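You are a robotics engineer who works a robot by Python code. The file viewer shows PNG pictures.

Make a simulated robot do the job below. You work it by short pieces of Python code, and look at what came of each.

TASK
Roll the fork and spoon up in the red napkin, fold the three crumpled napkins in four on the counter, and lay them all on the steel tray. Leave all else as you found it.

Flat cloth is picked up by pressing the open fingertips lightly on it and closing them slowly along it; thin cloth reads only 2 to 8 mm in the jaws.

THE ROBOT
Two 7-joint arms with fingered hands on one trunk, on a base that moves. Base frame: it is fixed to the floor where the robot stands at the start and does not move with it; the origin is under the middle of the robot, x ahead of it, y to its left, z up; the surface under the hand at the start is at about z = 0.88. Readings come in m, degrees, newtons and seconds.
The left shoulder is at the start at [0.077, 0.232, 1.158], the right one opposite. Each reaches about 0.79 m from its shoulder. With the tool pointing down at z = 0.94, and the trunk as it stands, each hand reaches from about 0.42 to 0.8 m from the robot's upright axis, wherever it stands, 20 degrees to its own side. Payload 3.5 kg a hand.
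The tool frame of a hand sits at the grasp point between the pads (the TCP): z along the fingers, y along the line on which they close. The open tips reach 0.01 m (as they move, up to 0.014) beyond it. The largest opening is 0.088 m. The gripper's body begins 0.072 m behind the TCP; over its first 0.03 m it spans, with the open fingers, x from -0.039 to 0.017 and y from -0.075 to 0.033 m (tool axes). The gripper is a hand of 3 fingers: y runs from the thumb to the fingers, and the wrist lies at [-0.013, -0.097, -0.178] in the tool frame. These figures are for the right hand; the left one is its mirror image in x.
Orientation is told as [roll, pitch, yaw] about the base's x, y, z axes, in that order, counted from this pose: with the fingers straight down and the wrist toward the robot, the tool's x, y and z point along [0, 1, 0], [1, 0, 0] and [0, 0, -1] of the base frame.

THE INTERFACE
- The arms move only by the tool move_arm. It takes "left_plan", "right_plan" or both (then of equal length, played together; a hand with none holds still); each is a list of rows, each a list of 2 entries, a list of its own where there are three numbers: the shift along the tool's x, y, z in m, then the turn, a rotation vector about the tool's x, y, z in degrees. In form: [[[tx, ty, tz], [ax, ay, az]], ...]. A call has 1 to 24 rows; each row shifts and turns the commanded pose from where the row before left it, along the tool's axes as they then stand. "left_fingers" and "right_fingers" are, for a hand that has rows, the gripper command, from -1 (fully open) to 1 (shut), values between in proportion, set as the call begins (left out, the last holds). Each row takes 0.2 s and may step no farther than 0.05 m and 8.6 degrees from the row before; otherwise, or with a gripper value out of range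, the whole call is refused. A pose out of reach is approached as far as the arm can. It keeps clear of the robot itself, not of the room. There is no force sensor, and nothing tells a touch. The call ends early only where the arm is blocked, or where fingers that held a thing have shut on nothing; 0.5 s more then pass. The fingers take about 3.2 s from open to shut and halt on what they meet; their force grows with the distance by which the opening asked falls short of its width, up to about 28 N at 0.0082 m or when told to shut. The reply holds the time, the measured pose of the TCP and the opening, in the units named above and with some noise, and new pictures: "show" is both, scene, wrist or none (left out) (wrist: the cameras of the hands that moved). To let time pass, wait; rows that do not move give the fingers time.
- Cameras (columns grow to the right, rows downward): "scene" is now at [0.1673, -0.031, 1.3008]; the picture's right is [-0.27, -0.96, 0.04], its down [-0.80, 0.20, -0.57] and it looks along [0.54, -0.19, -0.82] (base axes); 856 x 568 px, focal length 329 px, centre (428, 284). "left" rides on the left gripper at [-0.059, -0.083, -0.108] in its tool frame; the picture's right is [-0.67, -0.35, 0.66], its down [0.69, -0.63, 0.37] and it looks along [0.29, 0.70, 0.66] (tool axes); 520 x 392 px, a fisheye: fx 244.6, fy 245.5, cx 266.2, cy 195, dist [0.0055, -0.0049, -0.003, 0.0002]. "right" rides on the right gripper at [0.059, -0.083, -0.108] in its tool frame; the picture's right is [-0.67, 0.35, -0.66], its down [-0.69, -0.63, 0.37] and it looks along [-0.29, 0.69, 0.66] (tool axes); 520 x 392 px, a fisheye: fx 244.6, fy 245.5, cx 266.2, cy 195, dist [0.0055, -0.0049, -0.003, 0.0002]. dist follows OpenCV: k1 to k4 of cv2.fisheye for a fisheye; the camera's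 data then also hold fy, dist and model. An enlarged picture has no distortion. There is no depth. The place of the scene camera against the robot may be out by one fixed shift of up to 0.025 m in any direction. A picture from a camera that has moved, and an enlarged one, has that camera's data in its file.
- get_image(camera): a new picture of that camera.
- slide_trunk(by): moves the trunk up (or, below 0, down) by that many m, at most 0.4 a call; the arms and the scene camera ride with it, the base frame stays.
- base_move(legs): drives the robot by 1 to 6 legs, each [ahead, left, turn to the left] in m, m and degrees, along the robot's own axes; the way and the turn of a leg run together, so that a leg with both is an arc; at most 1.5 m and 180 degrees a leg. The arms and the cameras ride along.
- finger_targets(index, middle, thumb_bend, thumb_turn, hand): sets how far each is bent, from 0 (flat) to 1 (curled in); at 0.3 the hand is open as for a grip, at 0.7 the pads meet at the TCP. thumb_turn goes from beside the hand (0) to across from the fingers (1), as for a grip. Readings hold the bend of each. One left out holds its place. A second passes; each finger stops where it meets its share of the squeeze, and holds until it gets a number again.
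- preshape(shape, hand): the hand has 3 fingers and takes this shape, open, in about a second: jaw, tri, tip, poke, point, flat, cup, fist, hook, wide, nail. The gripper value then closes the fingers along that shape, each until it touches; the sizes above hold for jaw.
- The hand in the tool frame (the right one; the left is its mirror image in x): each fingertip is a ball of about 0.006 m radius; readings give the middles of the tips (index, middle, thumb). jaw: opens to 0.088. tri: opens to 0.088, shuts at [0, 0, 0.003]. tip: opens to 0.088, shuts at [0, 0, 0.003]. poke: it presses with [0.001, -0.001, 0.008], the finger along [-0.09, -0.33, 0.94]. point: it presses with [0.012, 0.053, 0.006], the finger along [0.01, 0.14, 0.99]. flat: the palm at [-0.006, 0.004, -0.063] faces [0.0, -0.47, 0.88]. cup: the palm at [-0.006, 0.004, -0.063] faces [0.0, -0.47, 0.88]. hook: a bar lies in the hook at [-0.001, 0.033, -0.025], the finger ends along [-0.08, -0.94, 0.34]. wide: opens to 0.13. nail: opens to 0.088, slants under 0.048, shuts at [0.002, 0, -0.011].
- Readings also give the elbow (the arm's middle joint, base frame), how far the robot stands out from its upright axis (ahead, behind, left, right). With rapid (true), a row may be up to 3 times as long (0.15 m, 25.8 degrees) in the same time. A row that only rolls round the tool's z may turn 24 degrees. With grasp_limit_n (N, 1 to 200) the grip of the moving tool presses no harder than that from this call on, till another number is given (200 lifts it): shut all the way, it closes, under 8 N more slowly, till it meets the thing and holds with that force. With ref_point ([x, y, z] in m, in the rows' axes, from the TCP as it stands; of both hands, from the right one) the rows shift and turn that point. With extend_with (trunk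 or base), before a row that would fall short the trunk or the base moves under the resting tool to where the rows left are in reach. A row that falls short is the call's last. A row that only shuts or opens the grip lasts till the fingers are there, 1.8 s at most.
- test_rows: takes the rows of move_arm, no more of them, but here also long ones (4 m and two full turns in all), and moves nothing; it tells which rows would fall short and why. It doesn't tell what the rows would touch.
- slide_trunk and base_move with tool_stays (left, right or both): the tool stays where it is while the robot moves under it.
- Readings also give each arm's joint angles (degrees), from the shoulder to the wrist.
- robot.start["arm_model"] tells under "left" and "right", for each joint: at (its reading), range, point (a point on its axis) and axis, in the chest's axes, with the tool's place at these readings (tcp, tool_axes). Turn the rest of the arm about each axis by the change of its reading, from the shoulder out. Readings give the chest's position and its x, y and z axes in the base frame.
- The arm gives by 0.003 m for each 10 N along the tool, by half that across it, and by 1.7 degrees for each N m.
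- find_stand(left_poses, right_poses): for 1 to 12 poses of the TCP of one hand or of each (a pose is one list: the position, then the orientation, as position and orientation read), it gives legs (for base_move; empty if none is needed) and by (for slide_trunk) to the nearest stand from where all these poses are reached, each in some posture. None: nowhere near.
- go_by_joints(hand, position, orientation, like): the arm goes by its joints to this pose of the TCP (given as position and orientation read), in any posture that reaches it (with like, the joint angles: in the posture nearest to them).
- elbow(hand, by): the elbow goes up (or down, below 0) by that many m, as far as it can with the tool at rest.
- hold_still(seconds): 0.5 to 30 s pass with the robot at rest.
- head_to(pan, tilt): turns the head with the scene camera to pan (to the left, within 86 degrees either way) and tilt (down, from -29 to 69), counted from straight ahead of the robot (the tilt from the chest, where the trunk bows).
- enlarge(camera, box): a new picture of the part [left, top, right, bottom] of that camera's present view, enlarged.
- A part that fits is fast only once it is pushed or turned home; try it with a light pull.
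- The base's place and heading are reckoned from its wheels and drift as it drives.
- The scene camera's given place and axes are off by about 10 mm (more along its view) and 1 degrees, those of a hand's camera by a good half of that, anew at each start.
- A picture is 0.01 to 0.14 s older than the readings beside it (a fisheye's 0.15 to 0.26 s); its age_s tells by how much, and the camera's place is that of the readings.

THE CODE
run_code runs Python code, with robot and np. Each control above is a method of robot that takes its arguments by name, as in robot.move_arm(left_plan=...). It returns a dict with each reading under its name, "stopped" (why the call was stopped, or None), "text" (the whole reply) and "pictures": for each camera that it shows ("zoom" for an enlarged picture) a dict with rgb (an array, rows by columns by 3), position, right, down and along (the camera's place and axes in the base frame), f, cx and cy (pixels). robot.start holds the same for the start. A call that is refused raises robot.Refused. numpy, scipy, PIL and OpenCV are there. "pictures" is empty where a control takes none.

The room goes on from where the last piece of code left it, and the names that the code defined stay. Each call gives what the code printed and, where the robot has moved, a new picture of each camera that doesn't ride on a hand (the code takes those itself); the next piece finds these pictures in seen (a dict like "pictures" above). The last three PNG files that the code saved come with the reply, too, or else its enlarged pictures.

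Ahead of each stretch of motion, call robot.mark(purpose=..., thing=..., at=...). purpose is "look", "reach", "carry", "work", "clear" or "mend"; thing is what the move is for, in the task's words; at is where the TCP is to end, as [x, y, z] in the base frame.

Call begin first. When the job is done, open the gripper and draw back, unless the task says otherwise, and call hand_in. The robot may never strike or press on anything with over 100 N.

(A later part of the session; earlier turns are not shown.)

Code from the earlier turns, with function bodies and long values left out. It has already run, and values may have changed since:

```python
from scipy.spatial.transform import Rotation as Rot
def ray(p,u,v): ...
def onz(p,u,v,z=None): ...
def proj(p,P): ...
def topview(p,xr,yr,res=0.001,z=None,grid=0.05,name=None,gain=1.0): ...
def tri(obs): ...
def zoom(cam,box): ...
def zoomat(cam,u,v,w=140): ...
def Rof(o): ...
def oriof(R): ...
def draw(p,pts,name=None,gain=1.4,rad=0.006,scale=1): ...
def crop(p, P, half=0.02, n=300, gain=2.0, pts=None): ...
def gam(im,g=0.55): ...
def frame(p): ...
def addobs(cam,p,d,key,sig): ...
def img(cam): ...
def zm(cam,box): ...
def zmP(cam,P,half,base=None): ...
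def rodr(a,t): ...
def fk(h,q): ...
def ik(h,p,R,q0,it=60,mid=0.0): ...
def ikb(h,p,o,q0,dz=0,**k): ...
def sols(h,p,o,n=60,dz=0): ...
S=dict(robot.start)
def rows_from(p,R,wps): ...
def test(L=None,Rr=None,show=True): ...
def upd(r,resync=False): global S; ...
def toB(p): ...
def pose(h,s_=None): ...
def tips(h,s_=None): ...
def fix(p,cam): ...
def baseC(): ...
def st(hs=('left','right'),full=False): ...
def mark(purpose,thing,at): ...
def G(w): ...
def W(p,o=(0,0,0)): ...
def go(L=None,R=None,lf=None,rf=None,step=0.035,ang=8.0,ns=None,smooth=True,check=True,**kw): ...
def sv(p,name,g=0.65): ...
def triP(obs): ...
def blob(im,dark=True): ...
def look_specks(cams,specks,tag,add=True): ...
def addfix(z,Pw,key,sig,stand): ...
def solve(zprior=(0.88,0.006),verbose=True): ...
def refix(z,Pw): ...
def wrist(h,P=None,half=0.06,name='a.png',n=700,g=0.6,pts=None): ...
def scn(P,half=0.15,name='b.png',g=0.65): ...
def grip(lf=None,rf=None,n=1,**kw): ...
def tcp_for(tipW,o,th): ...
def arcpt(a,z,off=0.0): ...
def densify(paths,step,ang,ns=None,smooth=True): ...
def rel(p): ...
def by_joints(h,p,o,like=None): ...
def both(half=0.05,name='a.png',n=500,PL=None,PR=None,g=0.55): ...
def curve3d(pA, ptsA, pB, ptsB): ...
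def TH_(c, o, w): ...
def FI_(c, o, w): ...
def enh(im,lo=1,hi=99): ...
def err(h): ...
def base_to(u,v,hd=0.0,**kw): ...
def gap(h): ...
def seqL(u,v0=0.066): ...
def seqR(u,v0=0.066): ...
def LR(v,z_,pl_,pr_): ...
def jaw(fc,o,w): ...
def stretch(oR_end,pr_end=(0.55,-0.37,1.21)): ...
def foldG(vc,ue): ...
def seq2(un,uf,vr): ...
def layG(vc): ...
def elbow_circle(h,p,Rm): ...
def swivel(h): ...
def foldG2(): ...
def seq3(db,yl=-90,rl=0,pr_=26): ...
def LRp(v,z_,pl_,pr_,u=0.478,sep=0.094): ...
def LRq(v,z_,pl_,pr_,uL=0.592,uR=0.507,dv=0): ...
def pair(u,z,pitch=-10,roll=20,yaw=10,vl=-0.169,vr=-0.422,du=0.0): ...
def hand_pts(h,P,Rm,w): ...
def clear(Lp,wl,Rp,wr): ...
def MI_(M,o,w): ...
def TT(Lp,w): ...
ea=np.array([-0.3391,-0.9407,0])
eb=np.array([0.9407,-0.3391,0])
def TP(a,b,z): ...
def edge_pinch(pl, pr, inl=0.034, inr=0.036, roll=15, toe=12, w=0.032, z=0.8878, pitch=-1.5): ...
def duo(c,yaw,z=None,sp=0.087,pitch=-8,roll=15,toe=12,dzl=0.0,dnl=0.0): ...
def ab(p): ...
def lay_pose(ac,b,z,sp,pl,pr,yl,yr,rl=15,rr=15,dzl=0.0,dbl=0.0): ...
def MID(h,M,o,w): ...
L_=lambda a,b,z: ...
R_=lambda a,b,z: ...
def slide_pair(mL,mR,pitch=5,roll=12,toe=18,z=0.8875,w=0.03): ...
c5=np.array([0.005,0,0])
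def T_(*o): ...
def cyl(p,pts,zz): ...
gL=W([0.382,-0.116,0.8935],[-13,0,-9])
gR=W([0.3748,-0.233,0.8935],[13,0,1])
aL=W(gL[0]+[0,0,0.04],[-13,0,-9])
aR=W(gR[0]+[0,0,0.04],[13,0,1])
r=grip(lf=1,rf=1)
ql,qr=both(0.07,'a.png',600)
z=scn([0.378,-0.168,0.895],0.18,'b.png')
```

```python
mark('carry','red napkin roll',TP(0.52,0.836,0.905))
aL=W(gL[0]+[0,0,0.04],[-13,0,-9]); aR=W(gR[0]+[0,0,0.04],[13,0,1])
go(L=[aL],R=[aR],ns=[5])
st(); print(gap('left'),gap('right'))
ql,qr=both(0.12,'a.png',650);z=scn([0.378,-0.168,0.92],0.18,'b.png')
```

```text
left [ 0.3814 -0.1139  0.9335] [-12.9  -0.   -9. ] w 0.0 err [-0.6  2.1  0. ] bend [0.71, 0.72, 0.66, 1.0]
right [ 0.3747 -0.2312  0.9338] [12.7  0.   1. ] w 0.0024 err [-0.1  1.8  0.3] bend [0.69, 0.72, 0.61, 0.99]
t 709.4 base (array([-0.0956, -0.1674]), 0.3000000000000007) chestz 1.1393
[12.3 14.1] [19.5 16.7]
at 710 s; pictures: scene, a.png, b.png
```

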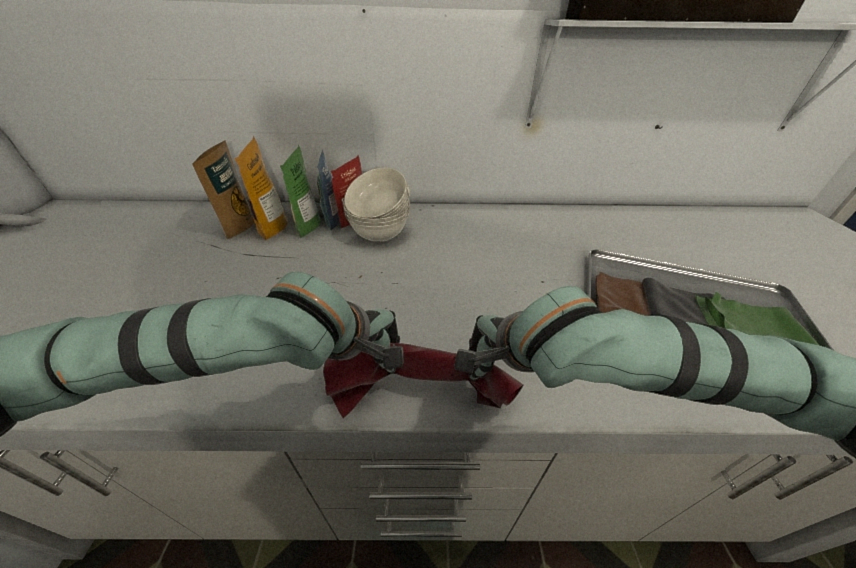

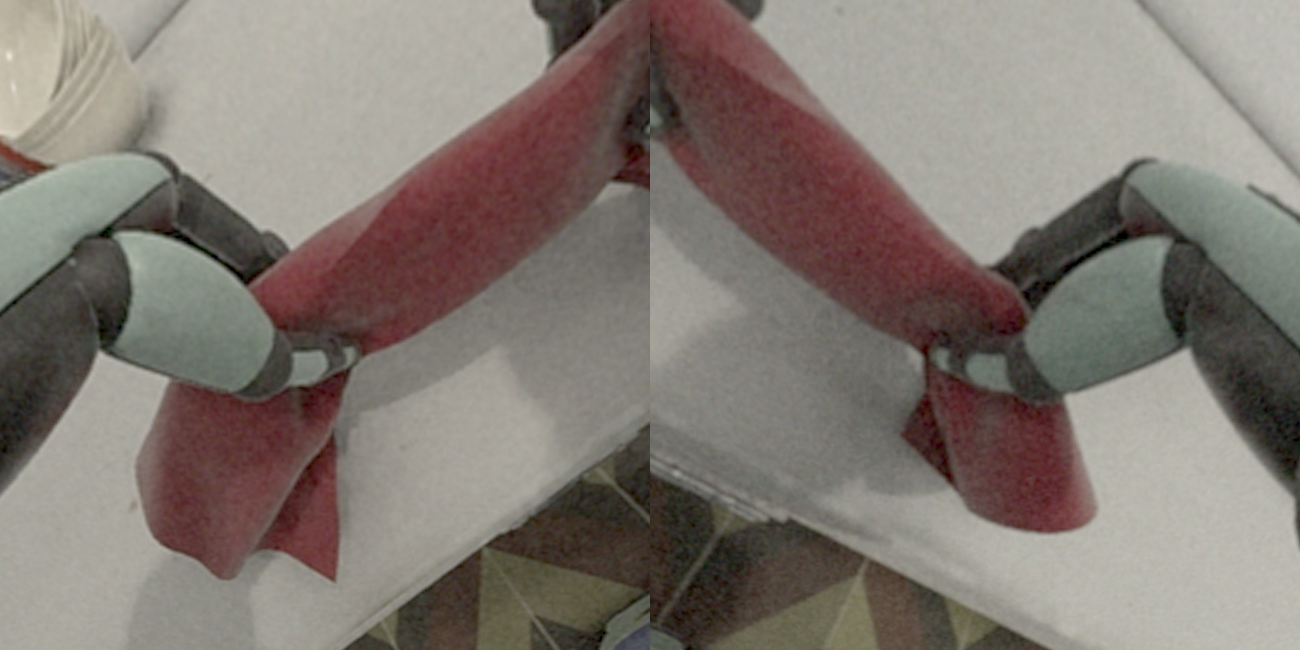

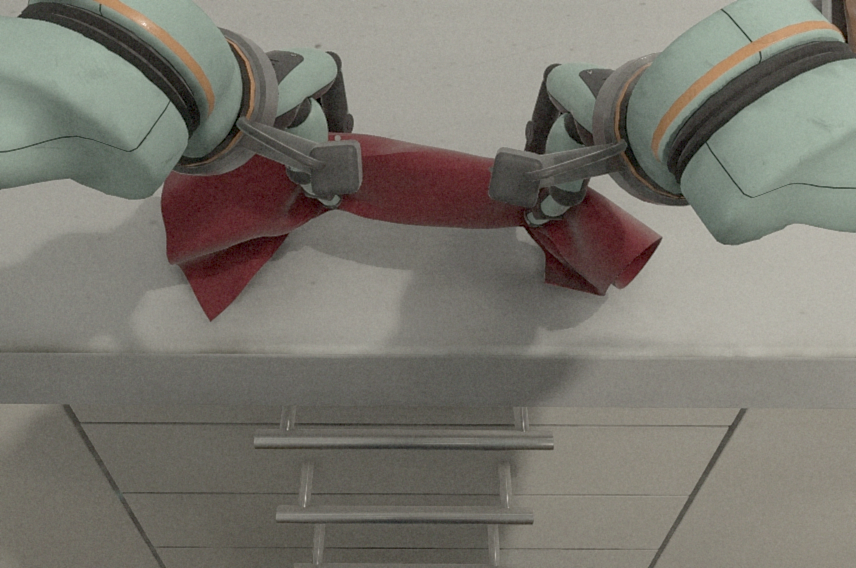

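```python
c0=(gL[0]+gR[0])/2
def rollpose(c,dyaw,pitch=0.0):
    Rz=Rot.from_euler('z',dyaw,degrees=True).as_matrix()
    out=[]
    for g,o in ((gL,[-13,pitch,-9]),(gR,[13,pitch,1])):
        out.append((np.array(c,float)+Rz@(g[0]-c0),Rz@Rof(o)))
    return out
Ps=[rollpose([0.395,-0.18,0.975],-3),rollpose([0.455,-0.215,1.0],-16.3)]
go(L=[p[0] for p in Ps],R=[p[1] for p in Ps],step=0.018,ang=4)
st(full=True); print(gap('left'),gap('right'))
Pc=np.array([0.455,-0.215,0.985])
ql,qr=both(0.12,'a.png',650);z=scn(Pc,0.18,'b.png')
```

```text
left [ 0.4745 -0.1578  0.9998] [-13.   -0.3 -25.3] w 0.0 err [-0.3  2.1 -0.2] bend [0.71, 0.72, 0.66, 1.0] q [81.0, 41.0, -53.3, 92.8, 88.7, -80.1, 67.9] el [0.26 0.17 1.11]
right [ 0.4346 -0.268   1.0007] [ 12.8   0.  -15.2] w 0.0024 err [-0.5  2.2  0.7] bend [0.69, 0.72, 0.61, 0.99] q [79.2, 52.7, -55.7, 115.6, 86.4, -109.5, 129.4] el [ 0.24 -0.56  1.12]
t 711.8 base (array([-0.0956, -0.1674]), 0.3000000000000007) chestz 1.1393
[12.3 14.1] [19.5 16.7]
at 713 s; pictures: scene, a.png, b.png
```

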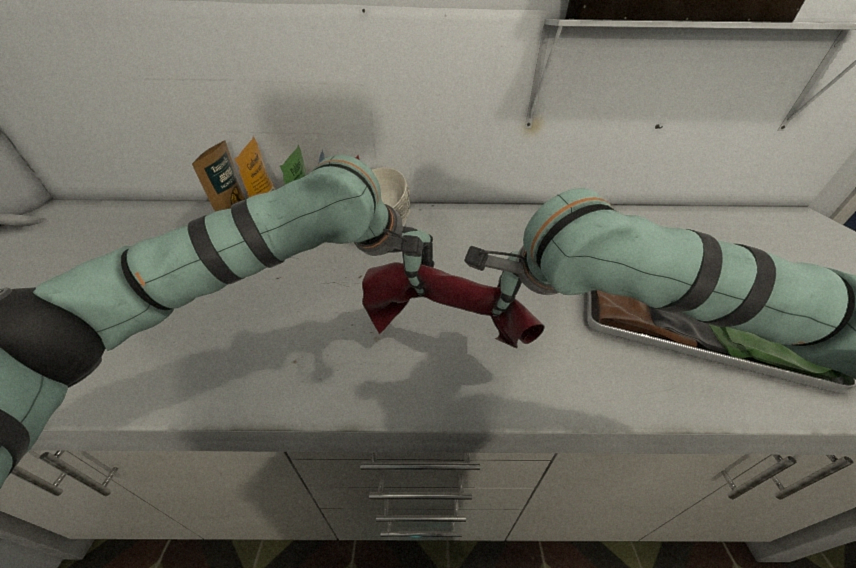

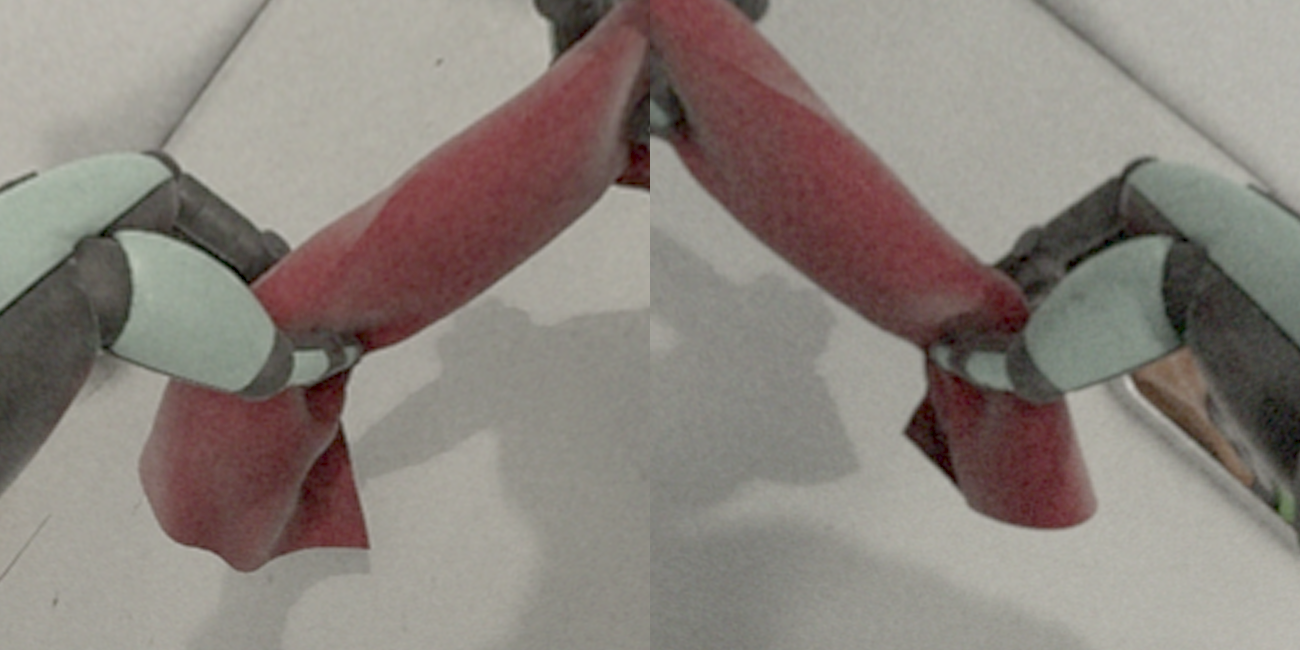

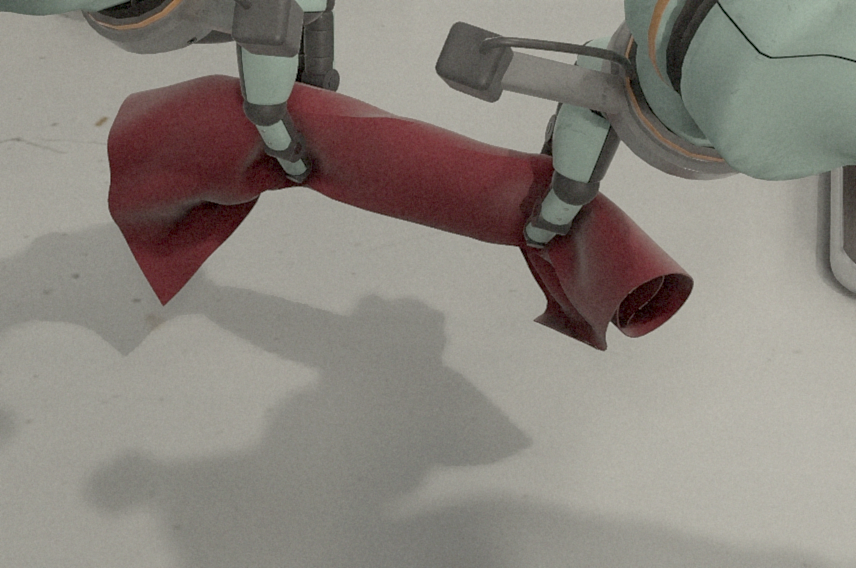

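```python
cc=(pose('left')[0]+pose('right')[0])/2
def rel(*o):
    X,r=tri(list(o)); d=X-cc; return np.round([d@ea,d@eb,d[2]],3),r
print('Lcorner',rel((z,163,303),(ql,370,547)))
print('Lend a',rel((z,110,208),(ql,250,570)),'Lend top',rel((z,125,98),(ql,140,465)))
print('Rcorner',rel((z,535,320),(qr,254,432)))
print('Rflap',rel((z,605,350),(qr,312,490)),'Rend',rel((z,692,283),(qr,447,510)))
print([np.round([(t-cc)@ea,(t-cc)@eb,(t-cc)[2]],3) for t in np.r_[tips('left'),tips('right')]])
z2=scn(cc+0.1*ea+[0,0,-0.01],0.06,'b.png',0.5); z3=scn(cc-0.1*ea+[0,0,-0.01],0.07,'c.png',0.5)
```

```text
Lcorner (array([-0.109, -0.061, -0.064]), array([0.0017, 0.0017]))
Lend a (array([-0.138, -0.051, -0.02 ]), array([0.0021, 0.0021])) Lend top (array([-0.158,  0.004,  0.002]), array([0.0013, 0.0013]))
Rcorner (array([ 0.063, -0.039, -0.027]), array([0.0004, 0.0004]))
Rflap (array([ 0.094, -0.043, -0.028]), array([0.0004, 0.0004])) Rend (array([ 0.119, -0.038,  0.018]), array([0.0002, 0.0002]))
[array([-0.054, -0.001, -0.003]), array([-0.067, -0.001, -0.006]), array([-0.059, -0.012, -0.003]), array([ 0.052,  0.003, -0.002]), array([ 0.067, -0.003, -0.004]), array([ 0.057, -0.016, -0.002])]
at 717 s; pictures: b.png, c.png
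```

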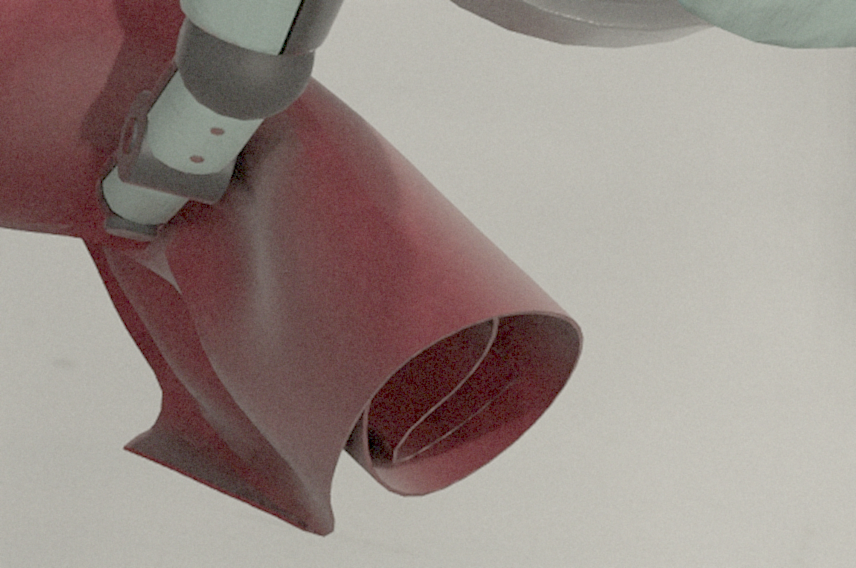

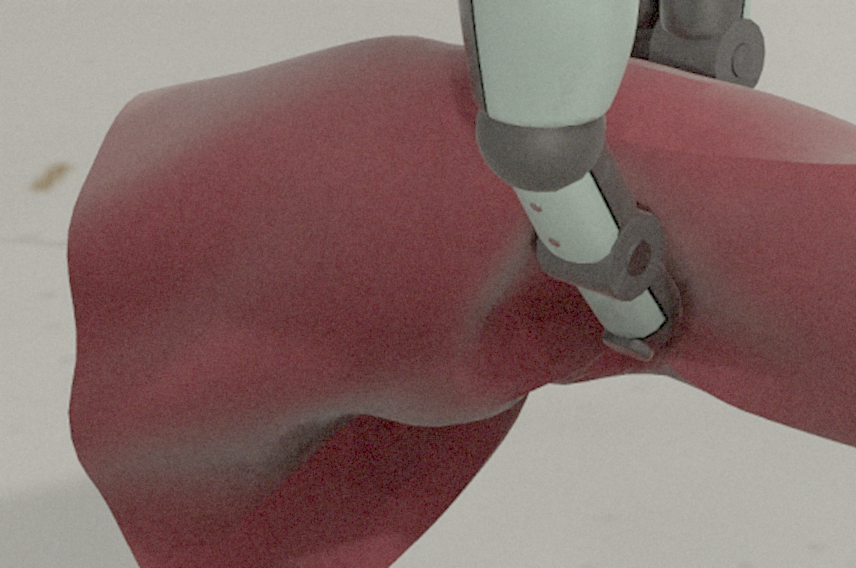

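```python
r=base_to(0.0,-0.645); print(r.get('stopped'))
st(full=True); print(gap('left'),gap('right'))
z=scn(TP(0.46,0.755,0.89),0.26,'b.png')
ql,qr=both(0.16,'a.png',650,PL=TP(0.5,0.85,0.89),PR=TP(0.42,0.85,0.89))
```

```text
None
left [ 0.5654 -0.637   0.9999] [-12.9  -0.3 -25.4] w 0.0 err [0. 0. 0.] bend [0.71, 0.72, 0.66, 1.0] q [81.1, 40.9, -53.3, 92.8, 88.7, -80.1, 68.1] el [ 0.35 -0.31  1.11]
right [ 0.5254 -0.747   0.9999] [ 12.9   0.1 -15.3] w 0.0024 err [0. 0. 0.] bend [0.69, 0.72, 0.61, 0.99] q [79.1, 52.7, -55.6, 115.6, 86.3, -109.4, 129.2] el [ 0.33 -1.04  1.12]
t 723.5 base (array([-0.0061, -0.6465]), -0.09999999999999964) chestz 1.1393
[12.3 14.1] [19.5 16.7]
at 725 s; pictures: scene, b.png, a.png
```

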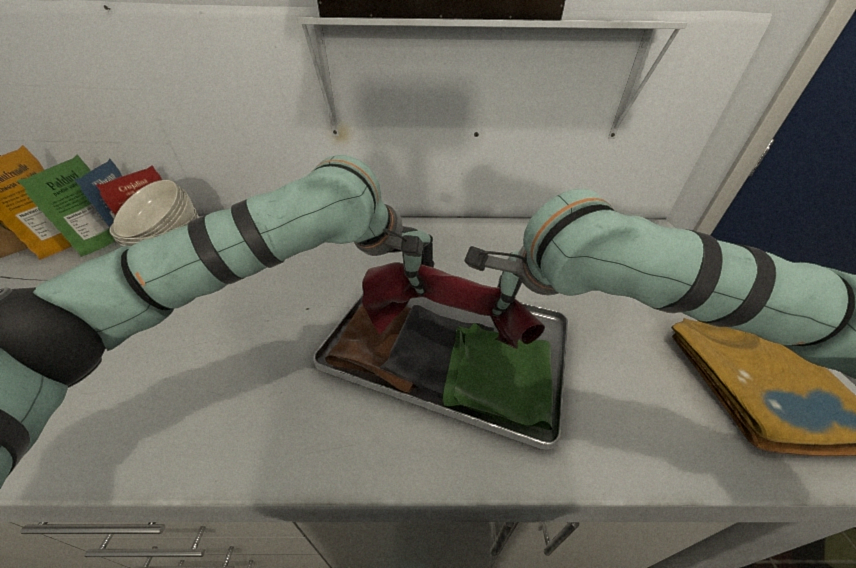

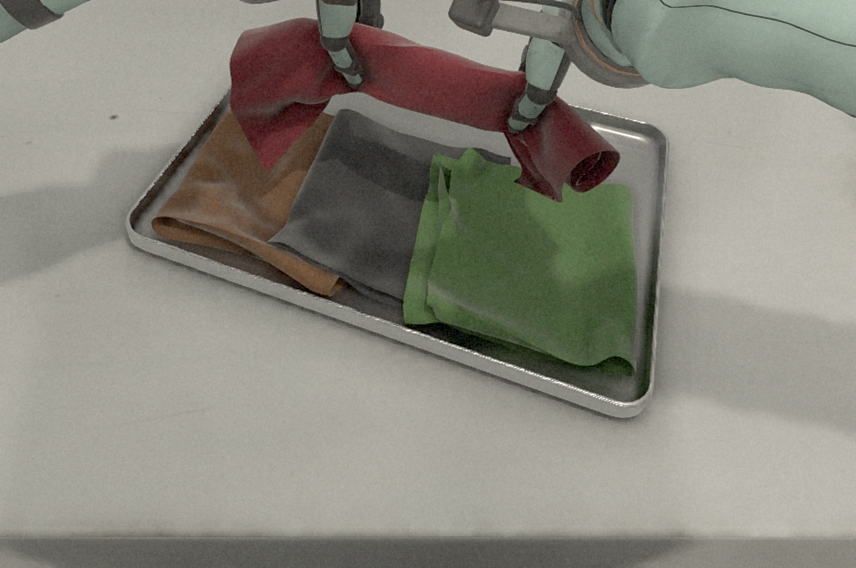

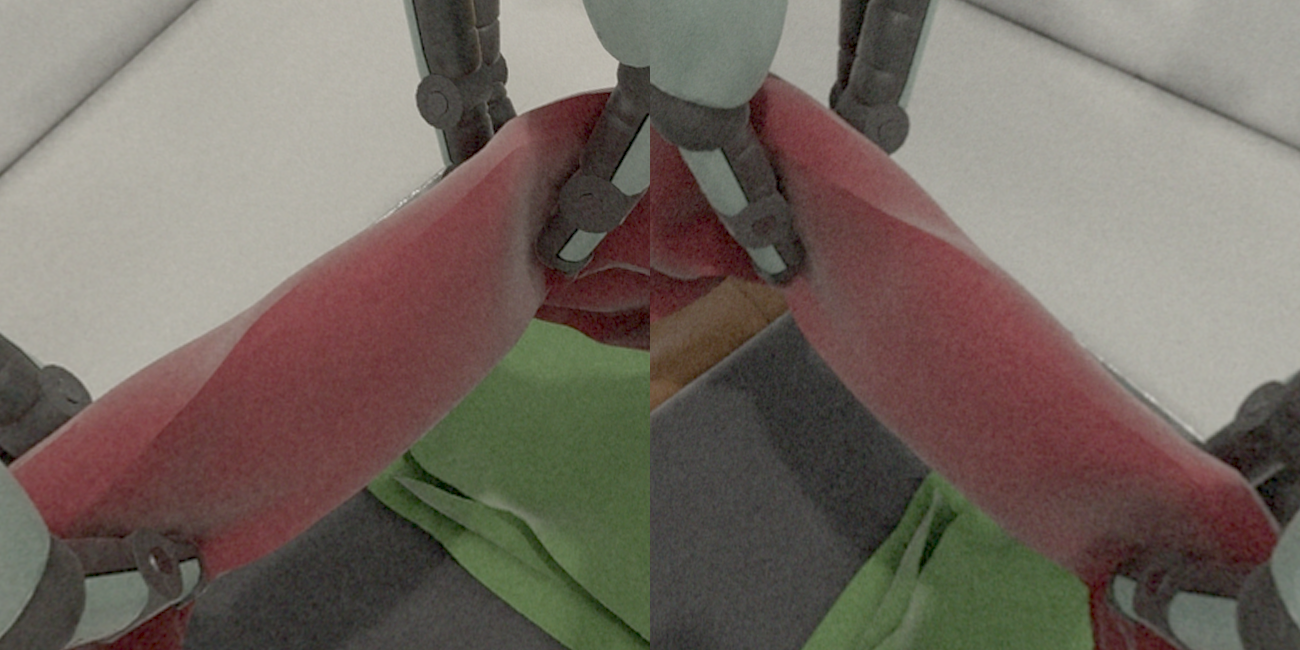

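```python
for nm,pts in dict(near=[(160,244),(300,294),(450,346),(590,395)],right=[(652,375),(659,270),(666,160)],far=[(590,109),(645,123)],left=[(137,206),(180,151),(222,97)]).items():
    print(nm,[np.round(ab(onz(z,*p,0.899)-c5),4) for p in pts])
print('far by wrist',np.round(ab(onz(ql,415,193,0.899)),4),np.round(ab(onz(qr,470,375,0.899)),4))
print([np.round(ab(onz(z,*p,0.892)-c5),3) for p in [(511,158),(470,148),(628,187),(342,110),(636,375),(405,324)]])
print(ab(pose('left')[0]),ab(pose('right')[0]))
```

```text
near [array([0.2976, 0.6192, 0.899 ]), array([0.4092, 0.6182, 0.899 ]), array([0.5149, 0.6182, 0.899 ]), array([0.6031, 0.6179, 0.899 ])]
right [array([0.6378, 0.6443, 0.899 ]), array([0.638 , 0.7253, 0.899 ]), array([0.638 , 0.8369, 0.899 ])]
far [array([0.572 , 0.8767, 0.899 ]), array([0.6189, 0.8758, 0.899 ])]
left [array([0.2618, 0.6426, 0.899 ]), array([0.2614, 0.7034, 0.899 ]), array([0.2607, 0.7737, 0.899 ])]
far by wrist [0.5865 0.8736 0.899 ] [0.4888 0.8762 0.899 ]
[array([0.518, 0.8  , 0.892]), array([0.483, 0.799, 0.892]), array([0.612, 0.803, 0.892]), array([0.364, 0.803, 0.892]), array([0.63 , 0.645, 0.892]), array([0.482, 0.626, 0.892])]
(0.4075, 0.7479, 0.9999) (0.5245, 0.7476, 0.9999)
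at 725 s; pictures: none, as the robot has not moved
```

```python
agc=0.462
pa=[(0.84,0.992),(0.888,0.968),(0.892,0.950),(0.877,0.927)]
pb=[(0.858,0.912),(0.843,0.9035)]
Ps=[rollpose(TP(agc,b,zz),-16.3) for b,zz in pa]; Qs=[rollpose(TP(agc,b,zz),-16.3) for b,zz in pb]
print(test([p[0] for p in Ps+Qs],[p[1] for p in Ps+Qs]))
go(L=[p[0] for p in Ps],R=[p[1] for p in Ps],step=0.018)
st(full=True); print(gap('left'),gap('right'))
z=scn(TP(0.45,0.85,0.90),0.19,'b.png')
ql,qr=both(0.09,'a.png',650)
```

```text
left hand would fall short: row 3 (row 3: the arm is stretched; short by 0.009 m and 0.0 degrees; another posture of the arm reaches the last pose; with extend_with the robot looks for a place from which the rows are in reach)
False
left hand would fall short: row 10 (row 10: the arm is stretched; short by 0.004 m and 0.0 degrees; another posture of the arm reaches the last pose; with extend_with the robot looks for a place from which the rows are in reach)
Traceback (most recent call last):
  File "code349", line 6, in <module>
    go(L=[p[0] for p in Ps],R=[p[1] for p in Ps],step=0.018)
    ~~^^^^^^^^^^^^^^^^^^^^^^^^^^^^^^^^^^^^^^^^^^^^^^^^^^^^^^
  File "code14", line 24, in go
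    test(*[[D[h][i] for i in idx] if h in D else None for h in('left','right')]);raise RuntimeError('out of reach')
                                                                                 ^^^^^^^^^^^^^^^^^^^^^^^^^^^^^^^^^^
RuntimeError: out of reach
at 728 s; pictures: scene
```

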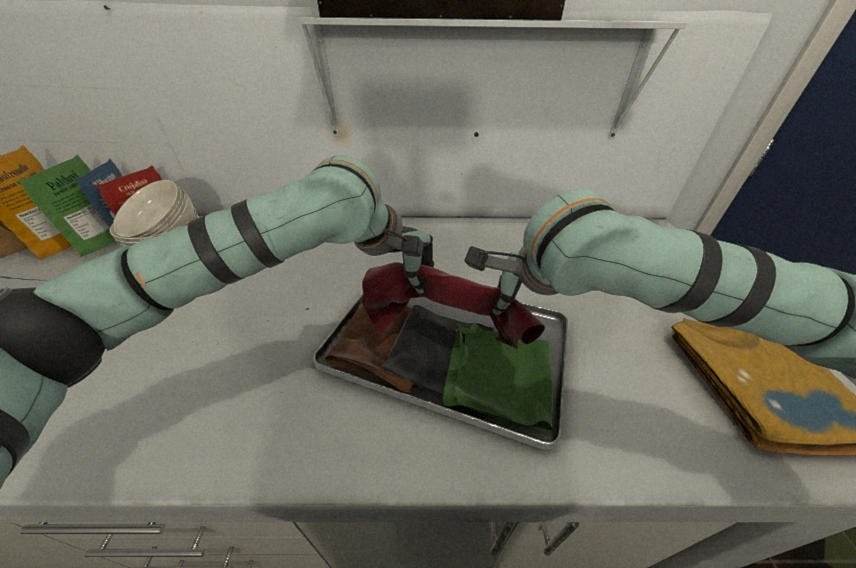

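```python
pa=[(0.84,0.992,-5),(0.886,0.968,-11),(0.889,0.950,-12),(0.876,0.927,-10)]
pb=[(0.858,0.912,-7),(0.843,0.904,-4)]
Ps=[rollpose(TP(agc,b,zz),-16.3,p) for b,zz,p in pa]; Qs=[rollpose(TP(agc,b,zz),-16.3,p) for b,zz,p in pb]
print([clear(l,0,r,0)[0] for l,r in Ps+Qs])
ok=test([p[0] for p in Ps+Qs],[p[1] for p in Ps+Qs])
if ok:
    go(L=[p[0] for p in Ps],R=[p[1] for p in Ps],step=0.018)
    st(full=True); print(gap('left'),gap('right'))
    z=scn(TP(0.45,0.85,0.90),0.19,'b.png')
    ql,qr=both(0.09,'a.png',650)
```

```text
[np.float64(0.0173), np.float64(0.0194), np.float64(0.0197), np.float64(0.019), np.float64(0.018), np.float64(0.0169)]
ok
left [ 0.6865 -0.6756  0.9283] [-13.  -10.1 -25.3] w 0.0 err [-0.8  0.9  1.3] bend [0.71, 0.72, 0.66, 1.0] q [80.1, 21.2, -51.2, 53.5, 75.6, -54.1, 36.0] el [ 0.36 -0.4   1.07]
right [ 0.6474 -0.7866  0.9283] [ 12.9 -10.4 -15.2] w 0.0024 err [-0.1  0.2  1.3] bend [0.69, 0.72, 0.61, 0.99] q [69.4, 45.7, -54.9, 91.8, 55.1, -82.5, 103.8] el [ 0.32 -1.02  1.06]
t 735.5 base (array([-0.0061, -0.6465]), -0.09999999999999964) chestz 1.1393
[12.3 14.1] [19.5 16.7]
at 737 s; pictures: scene, b.png, a.png
```

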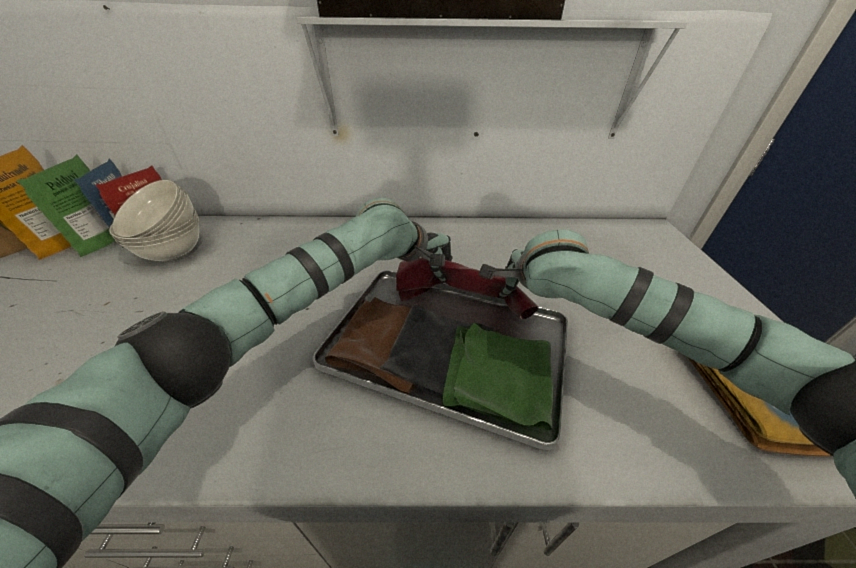

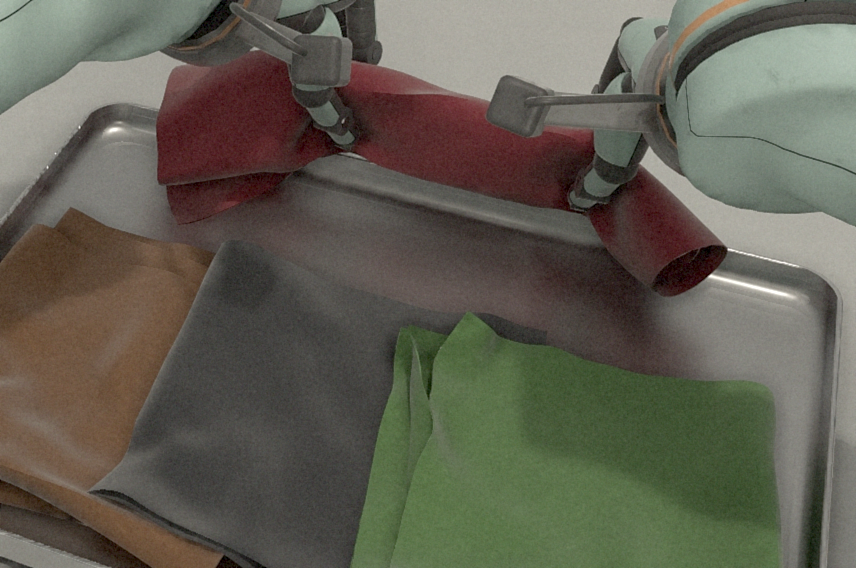

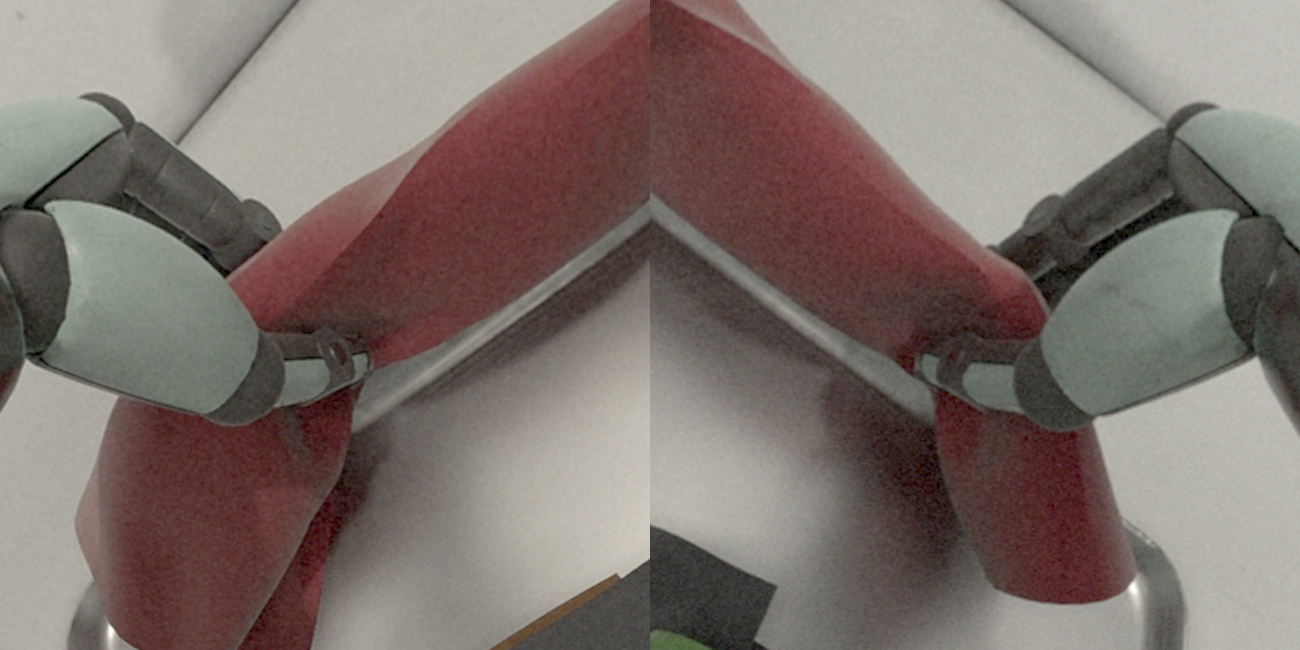

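```python
Qs=[rollpose(TP(agc,b,zz),-16.3,p) for b,zz,p in [(0.857,0.914,-7),(0.840,0.9035,-3)]]
go(L=[p[0] for p in Qs],R=[p[1] for p in Qs],ns=[2,3])
st(full=True); print(gap('left'),gap('right'))
print([np.round(ab(t),3) for t in np.r_[tips('left'),tips('right')]])
z=scn(TP(0.45,0.84,0.90),0.19,'b.png')
ql,qr=both(0.11,'a.png',650)
```

```text
left [ 0.6528 -0.6628  0.9046] [-12.8  -3.1 -25.1] w 0.0 err [-0.6  1.5  1.1] bend [0.71, 0.72, 0.66, 1.0] q [77.4, 24.2, -52.8, 61.2, 77.7, -62.4, 43.7] el [ 0.36 -0.38  1.06]
right [ 0.6131 -0.7741  0.904 ] [ 12.9  -3.2 -15.5] w 0.0024 err [-0.6  0.5  0.5] bend [0.69, 0.72, 0.61, 0.99] q [67.5, 45.4, -54.9, 95.2, 61.8, -87.7, 107.4] el [ 0.32 -1.02  1.05]
t 741.4 base (array([-0.0061, -0.6465]), -0.09999999999999964) chestz 1.1393
[12.3 14.1] [19.5 16.7]
[array([0.407, 0.838, 0.902]), array([0.393, 0.838, 0.899]), array([0.402, 0.827, 0.901]), array([0.514, 0.842, 0.902]), array([0.528, 0.837, 0.899]), array([0.519, 0.823, 0.901])]
at 742 s; pictures: scene, b.png, a.png
```

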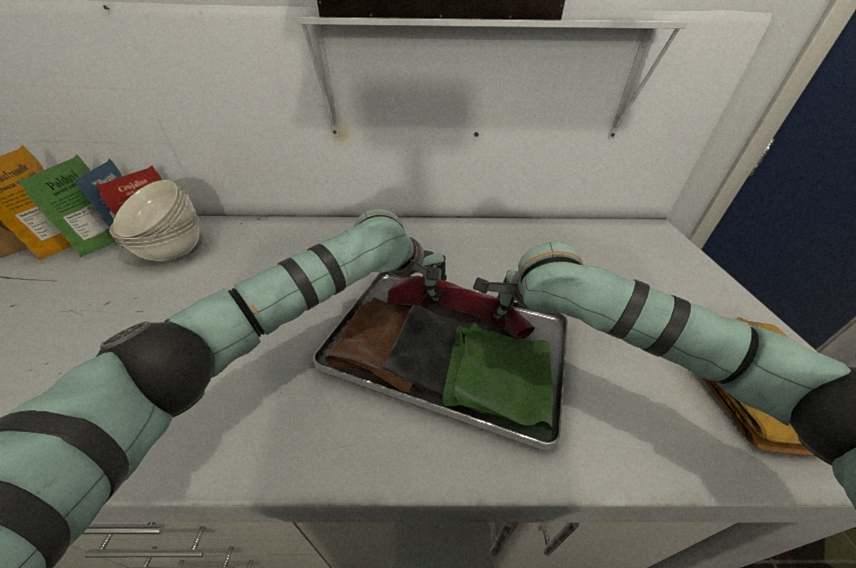

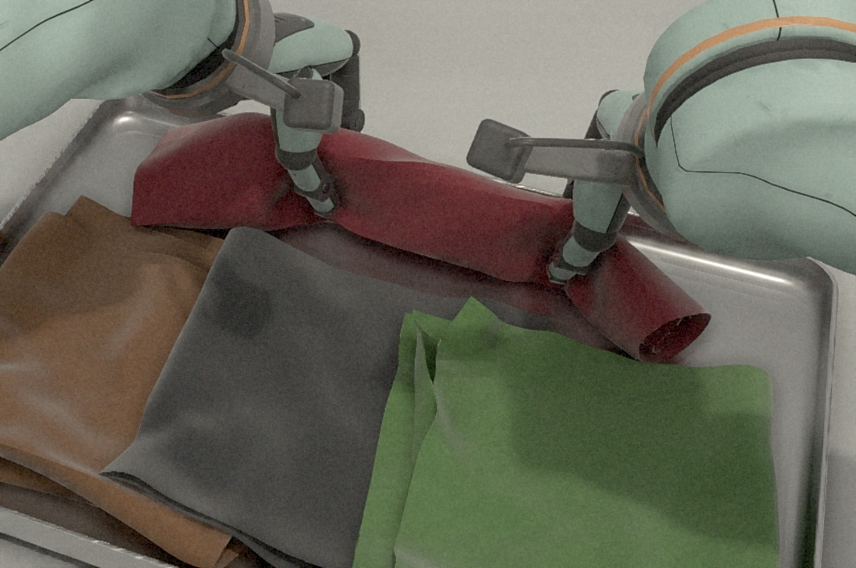

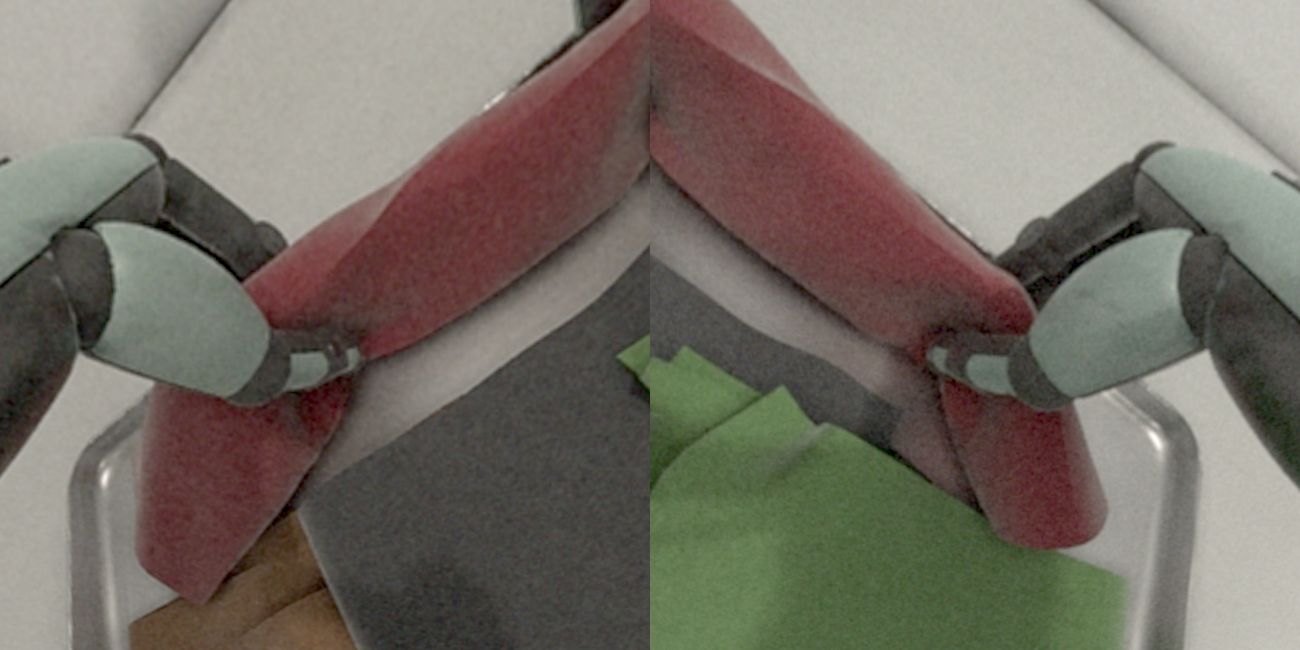

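```python
s1=rollpose(TP(agc,0.835,0.8995),-16.3,-1)
mark('clear','red napkin roll',s1[1][0]+[0,0,0.1])
go(L=[s1[0]],R=[s1[1]],lf=G(0.036),rf=G(0.036),ns=[6],smooth=False)
st(); print([np.round(ab(t),3) for t in np.r_[tips('left'),tips('right')]])
z=scn(TP(0.45,0.84,0.90),0.19,'b.png')
ql,qr=both(0.11,'a.png',650)
```

```text
left [ 0.6484 -0.6606  0.9008] [-13.   -1.3 -25.1] w 0.0338 err [-0.3  2.   1.3] bend [0.53, 0.54, 0.54, 1.0]
right [ 0.6083 -0.7721  0.9013] [ 12.9  -1.1 -15.1] w 0.0368 err [-0.7  0.7  1.8] bend [0.54, 0.54, 0.53, 1.0]
t 744.2 base (array([-0.0061, -0.6465]), -0.09999999999999964) chestz 1.1394
[array([0.41 , 0.857, 0.899]), array([0.396, 0.859, 0.896]), array([0.401, 0.81 , 0.898]), array([0.513, 0.857, 0.901]), array([0.526, 0.858, 0.897]), array([0.522, 0.809, 0.899])]
at 745 s; pictures: scene, b.png, a.png
```

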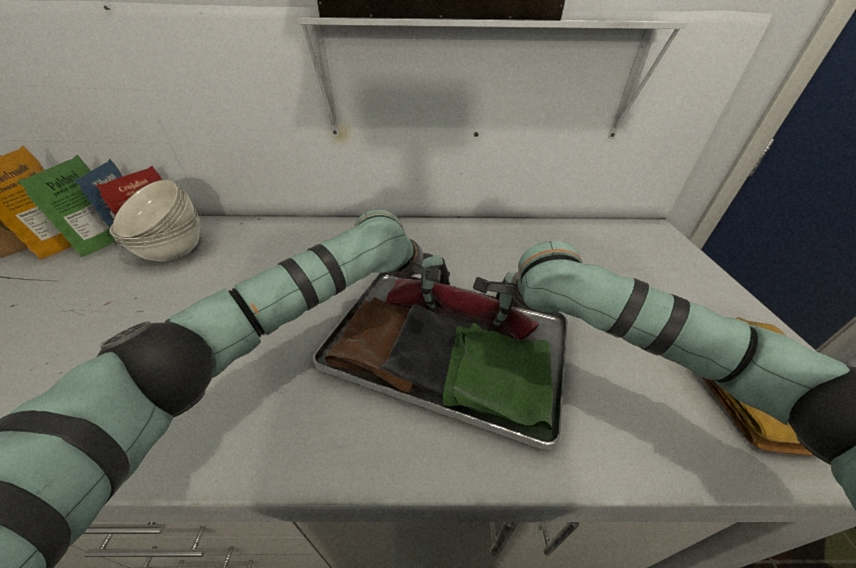

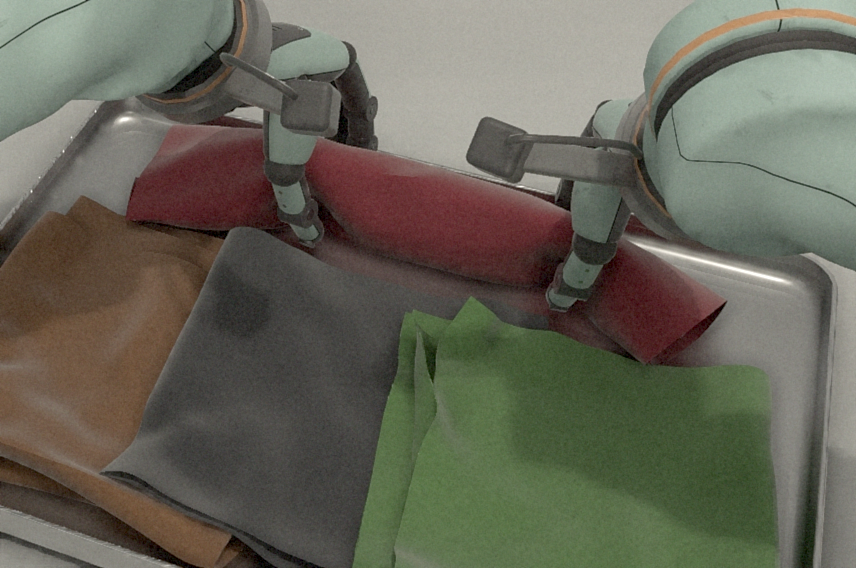

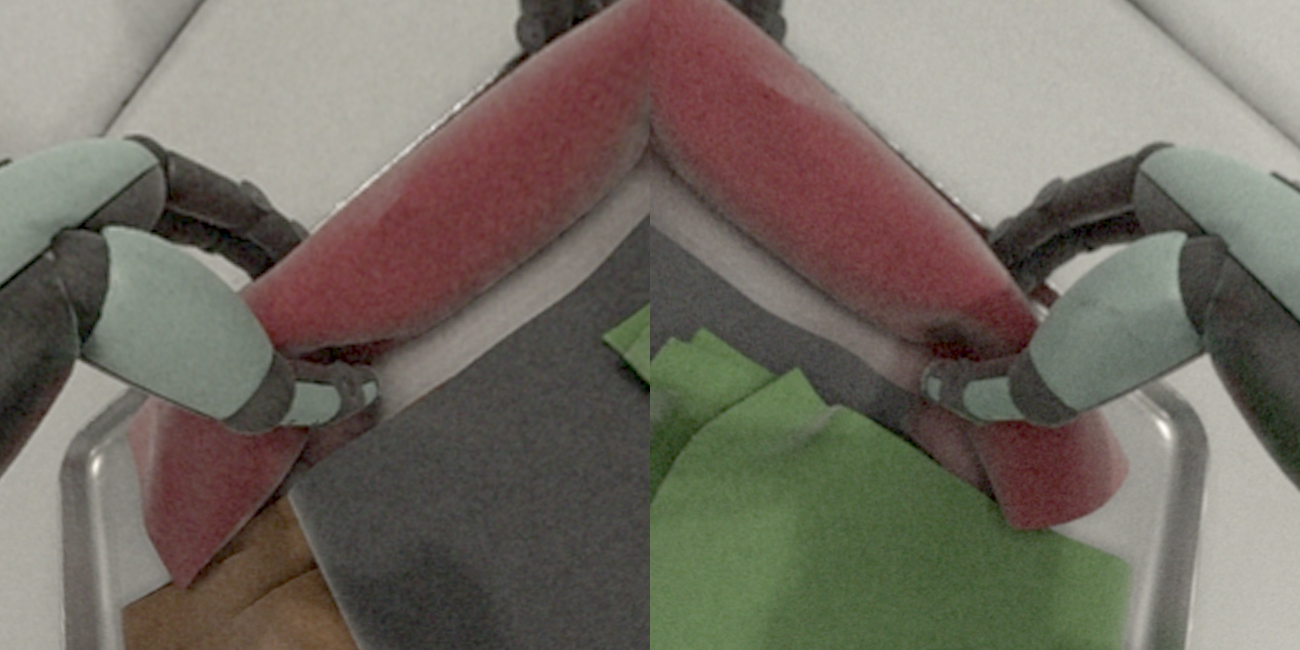

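```python
s2=rollpose(TP(agc,0.834,0.915),-16.3,-1); s3=rollpose(TP(agc,0.833,0.955),-16.3,-1)
go(L=[s2[0]],R=[s2[1]],lf=G(0.056),rf=G(0.056),ns=[4],smooth=False)
go(L=[s3[0]],R=[s3[1]],lf=G(0.07),rf=G(0.07),ns=[3],smooth=False)
st()
z=scn(TP(0.45,0.84,0.90),0.19,'b.png')
ql,qr=both(0.14,'a.png',650,PL=TP(0.42,0.84,0.895),PR=TP(0.5,0.84,0.895))
```

```text
left [ 0.6459 -0.6594  0.9561] [-13.   -1.3 -25.1] w 0.0716 err [-1.   2.5  1.1] bend [0.38, 0.39, 0.37, 0.98]
right [ 0.6061 -0.7713  0.9558] [ 12.9  -0.9 -15.1] w 0.0672 err [-1.   0.9  0.8] bend [0.39, 0.39, 0.39, 0.99]
t 746.9 base (array([-0.0061, -0.6465]), -0.09999999999999964) chestz 1.14
at 747 s; pictures: scene, b.png, a.png
```

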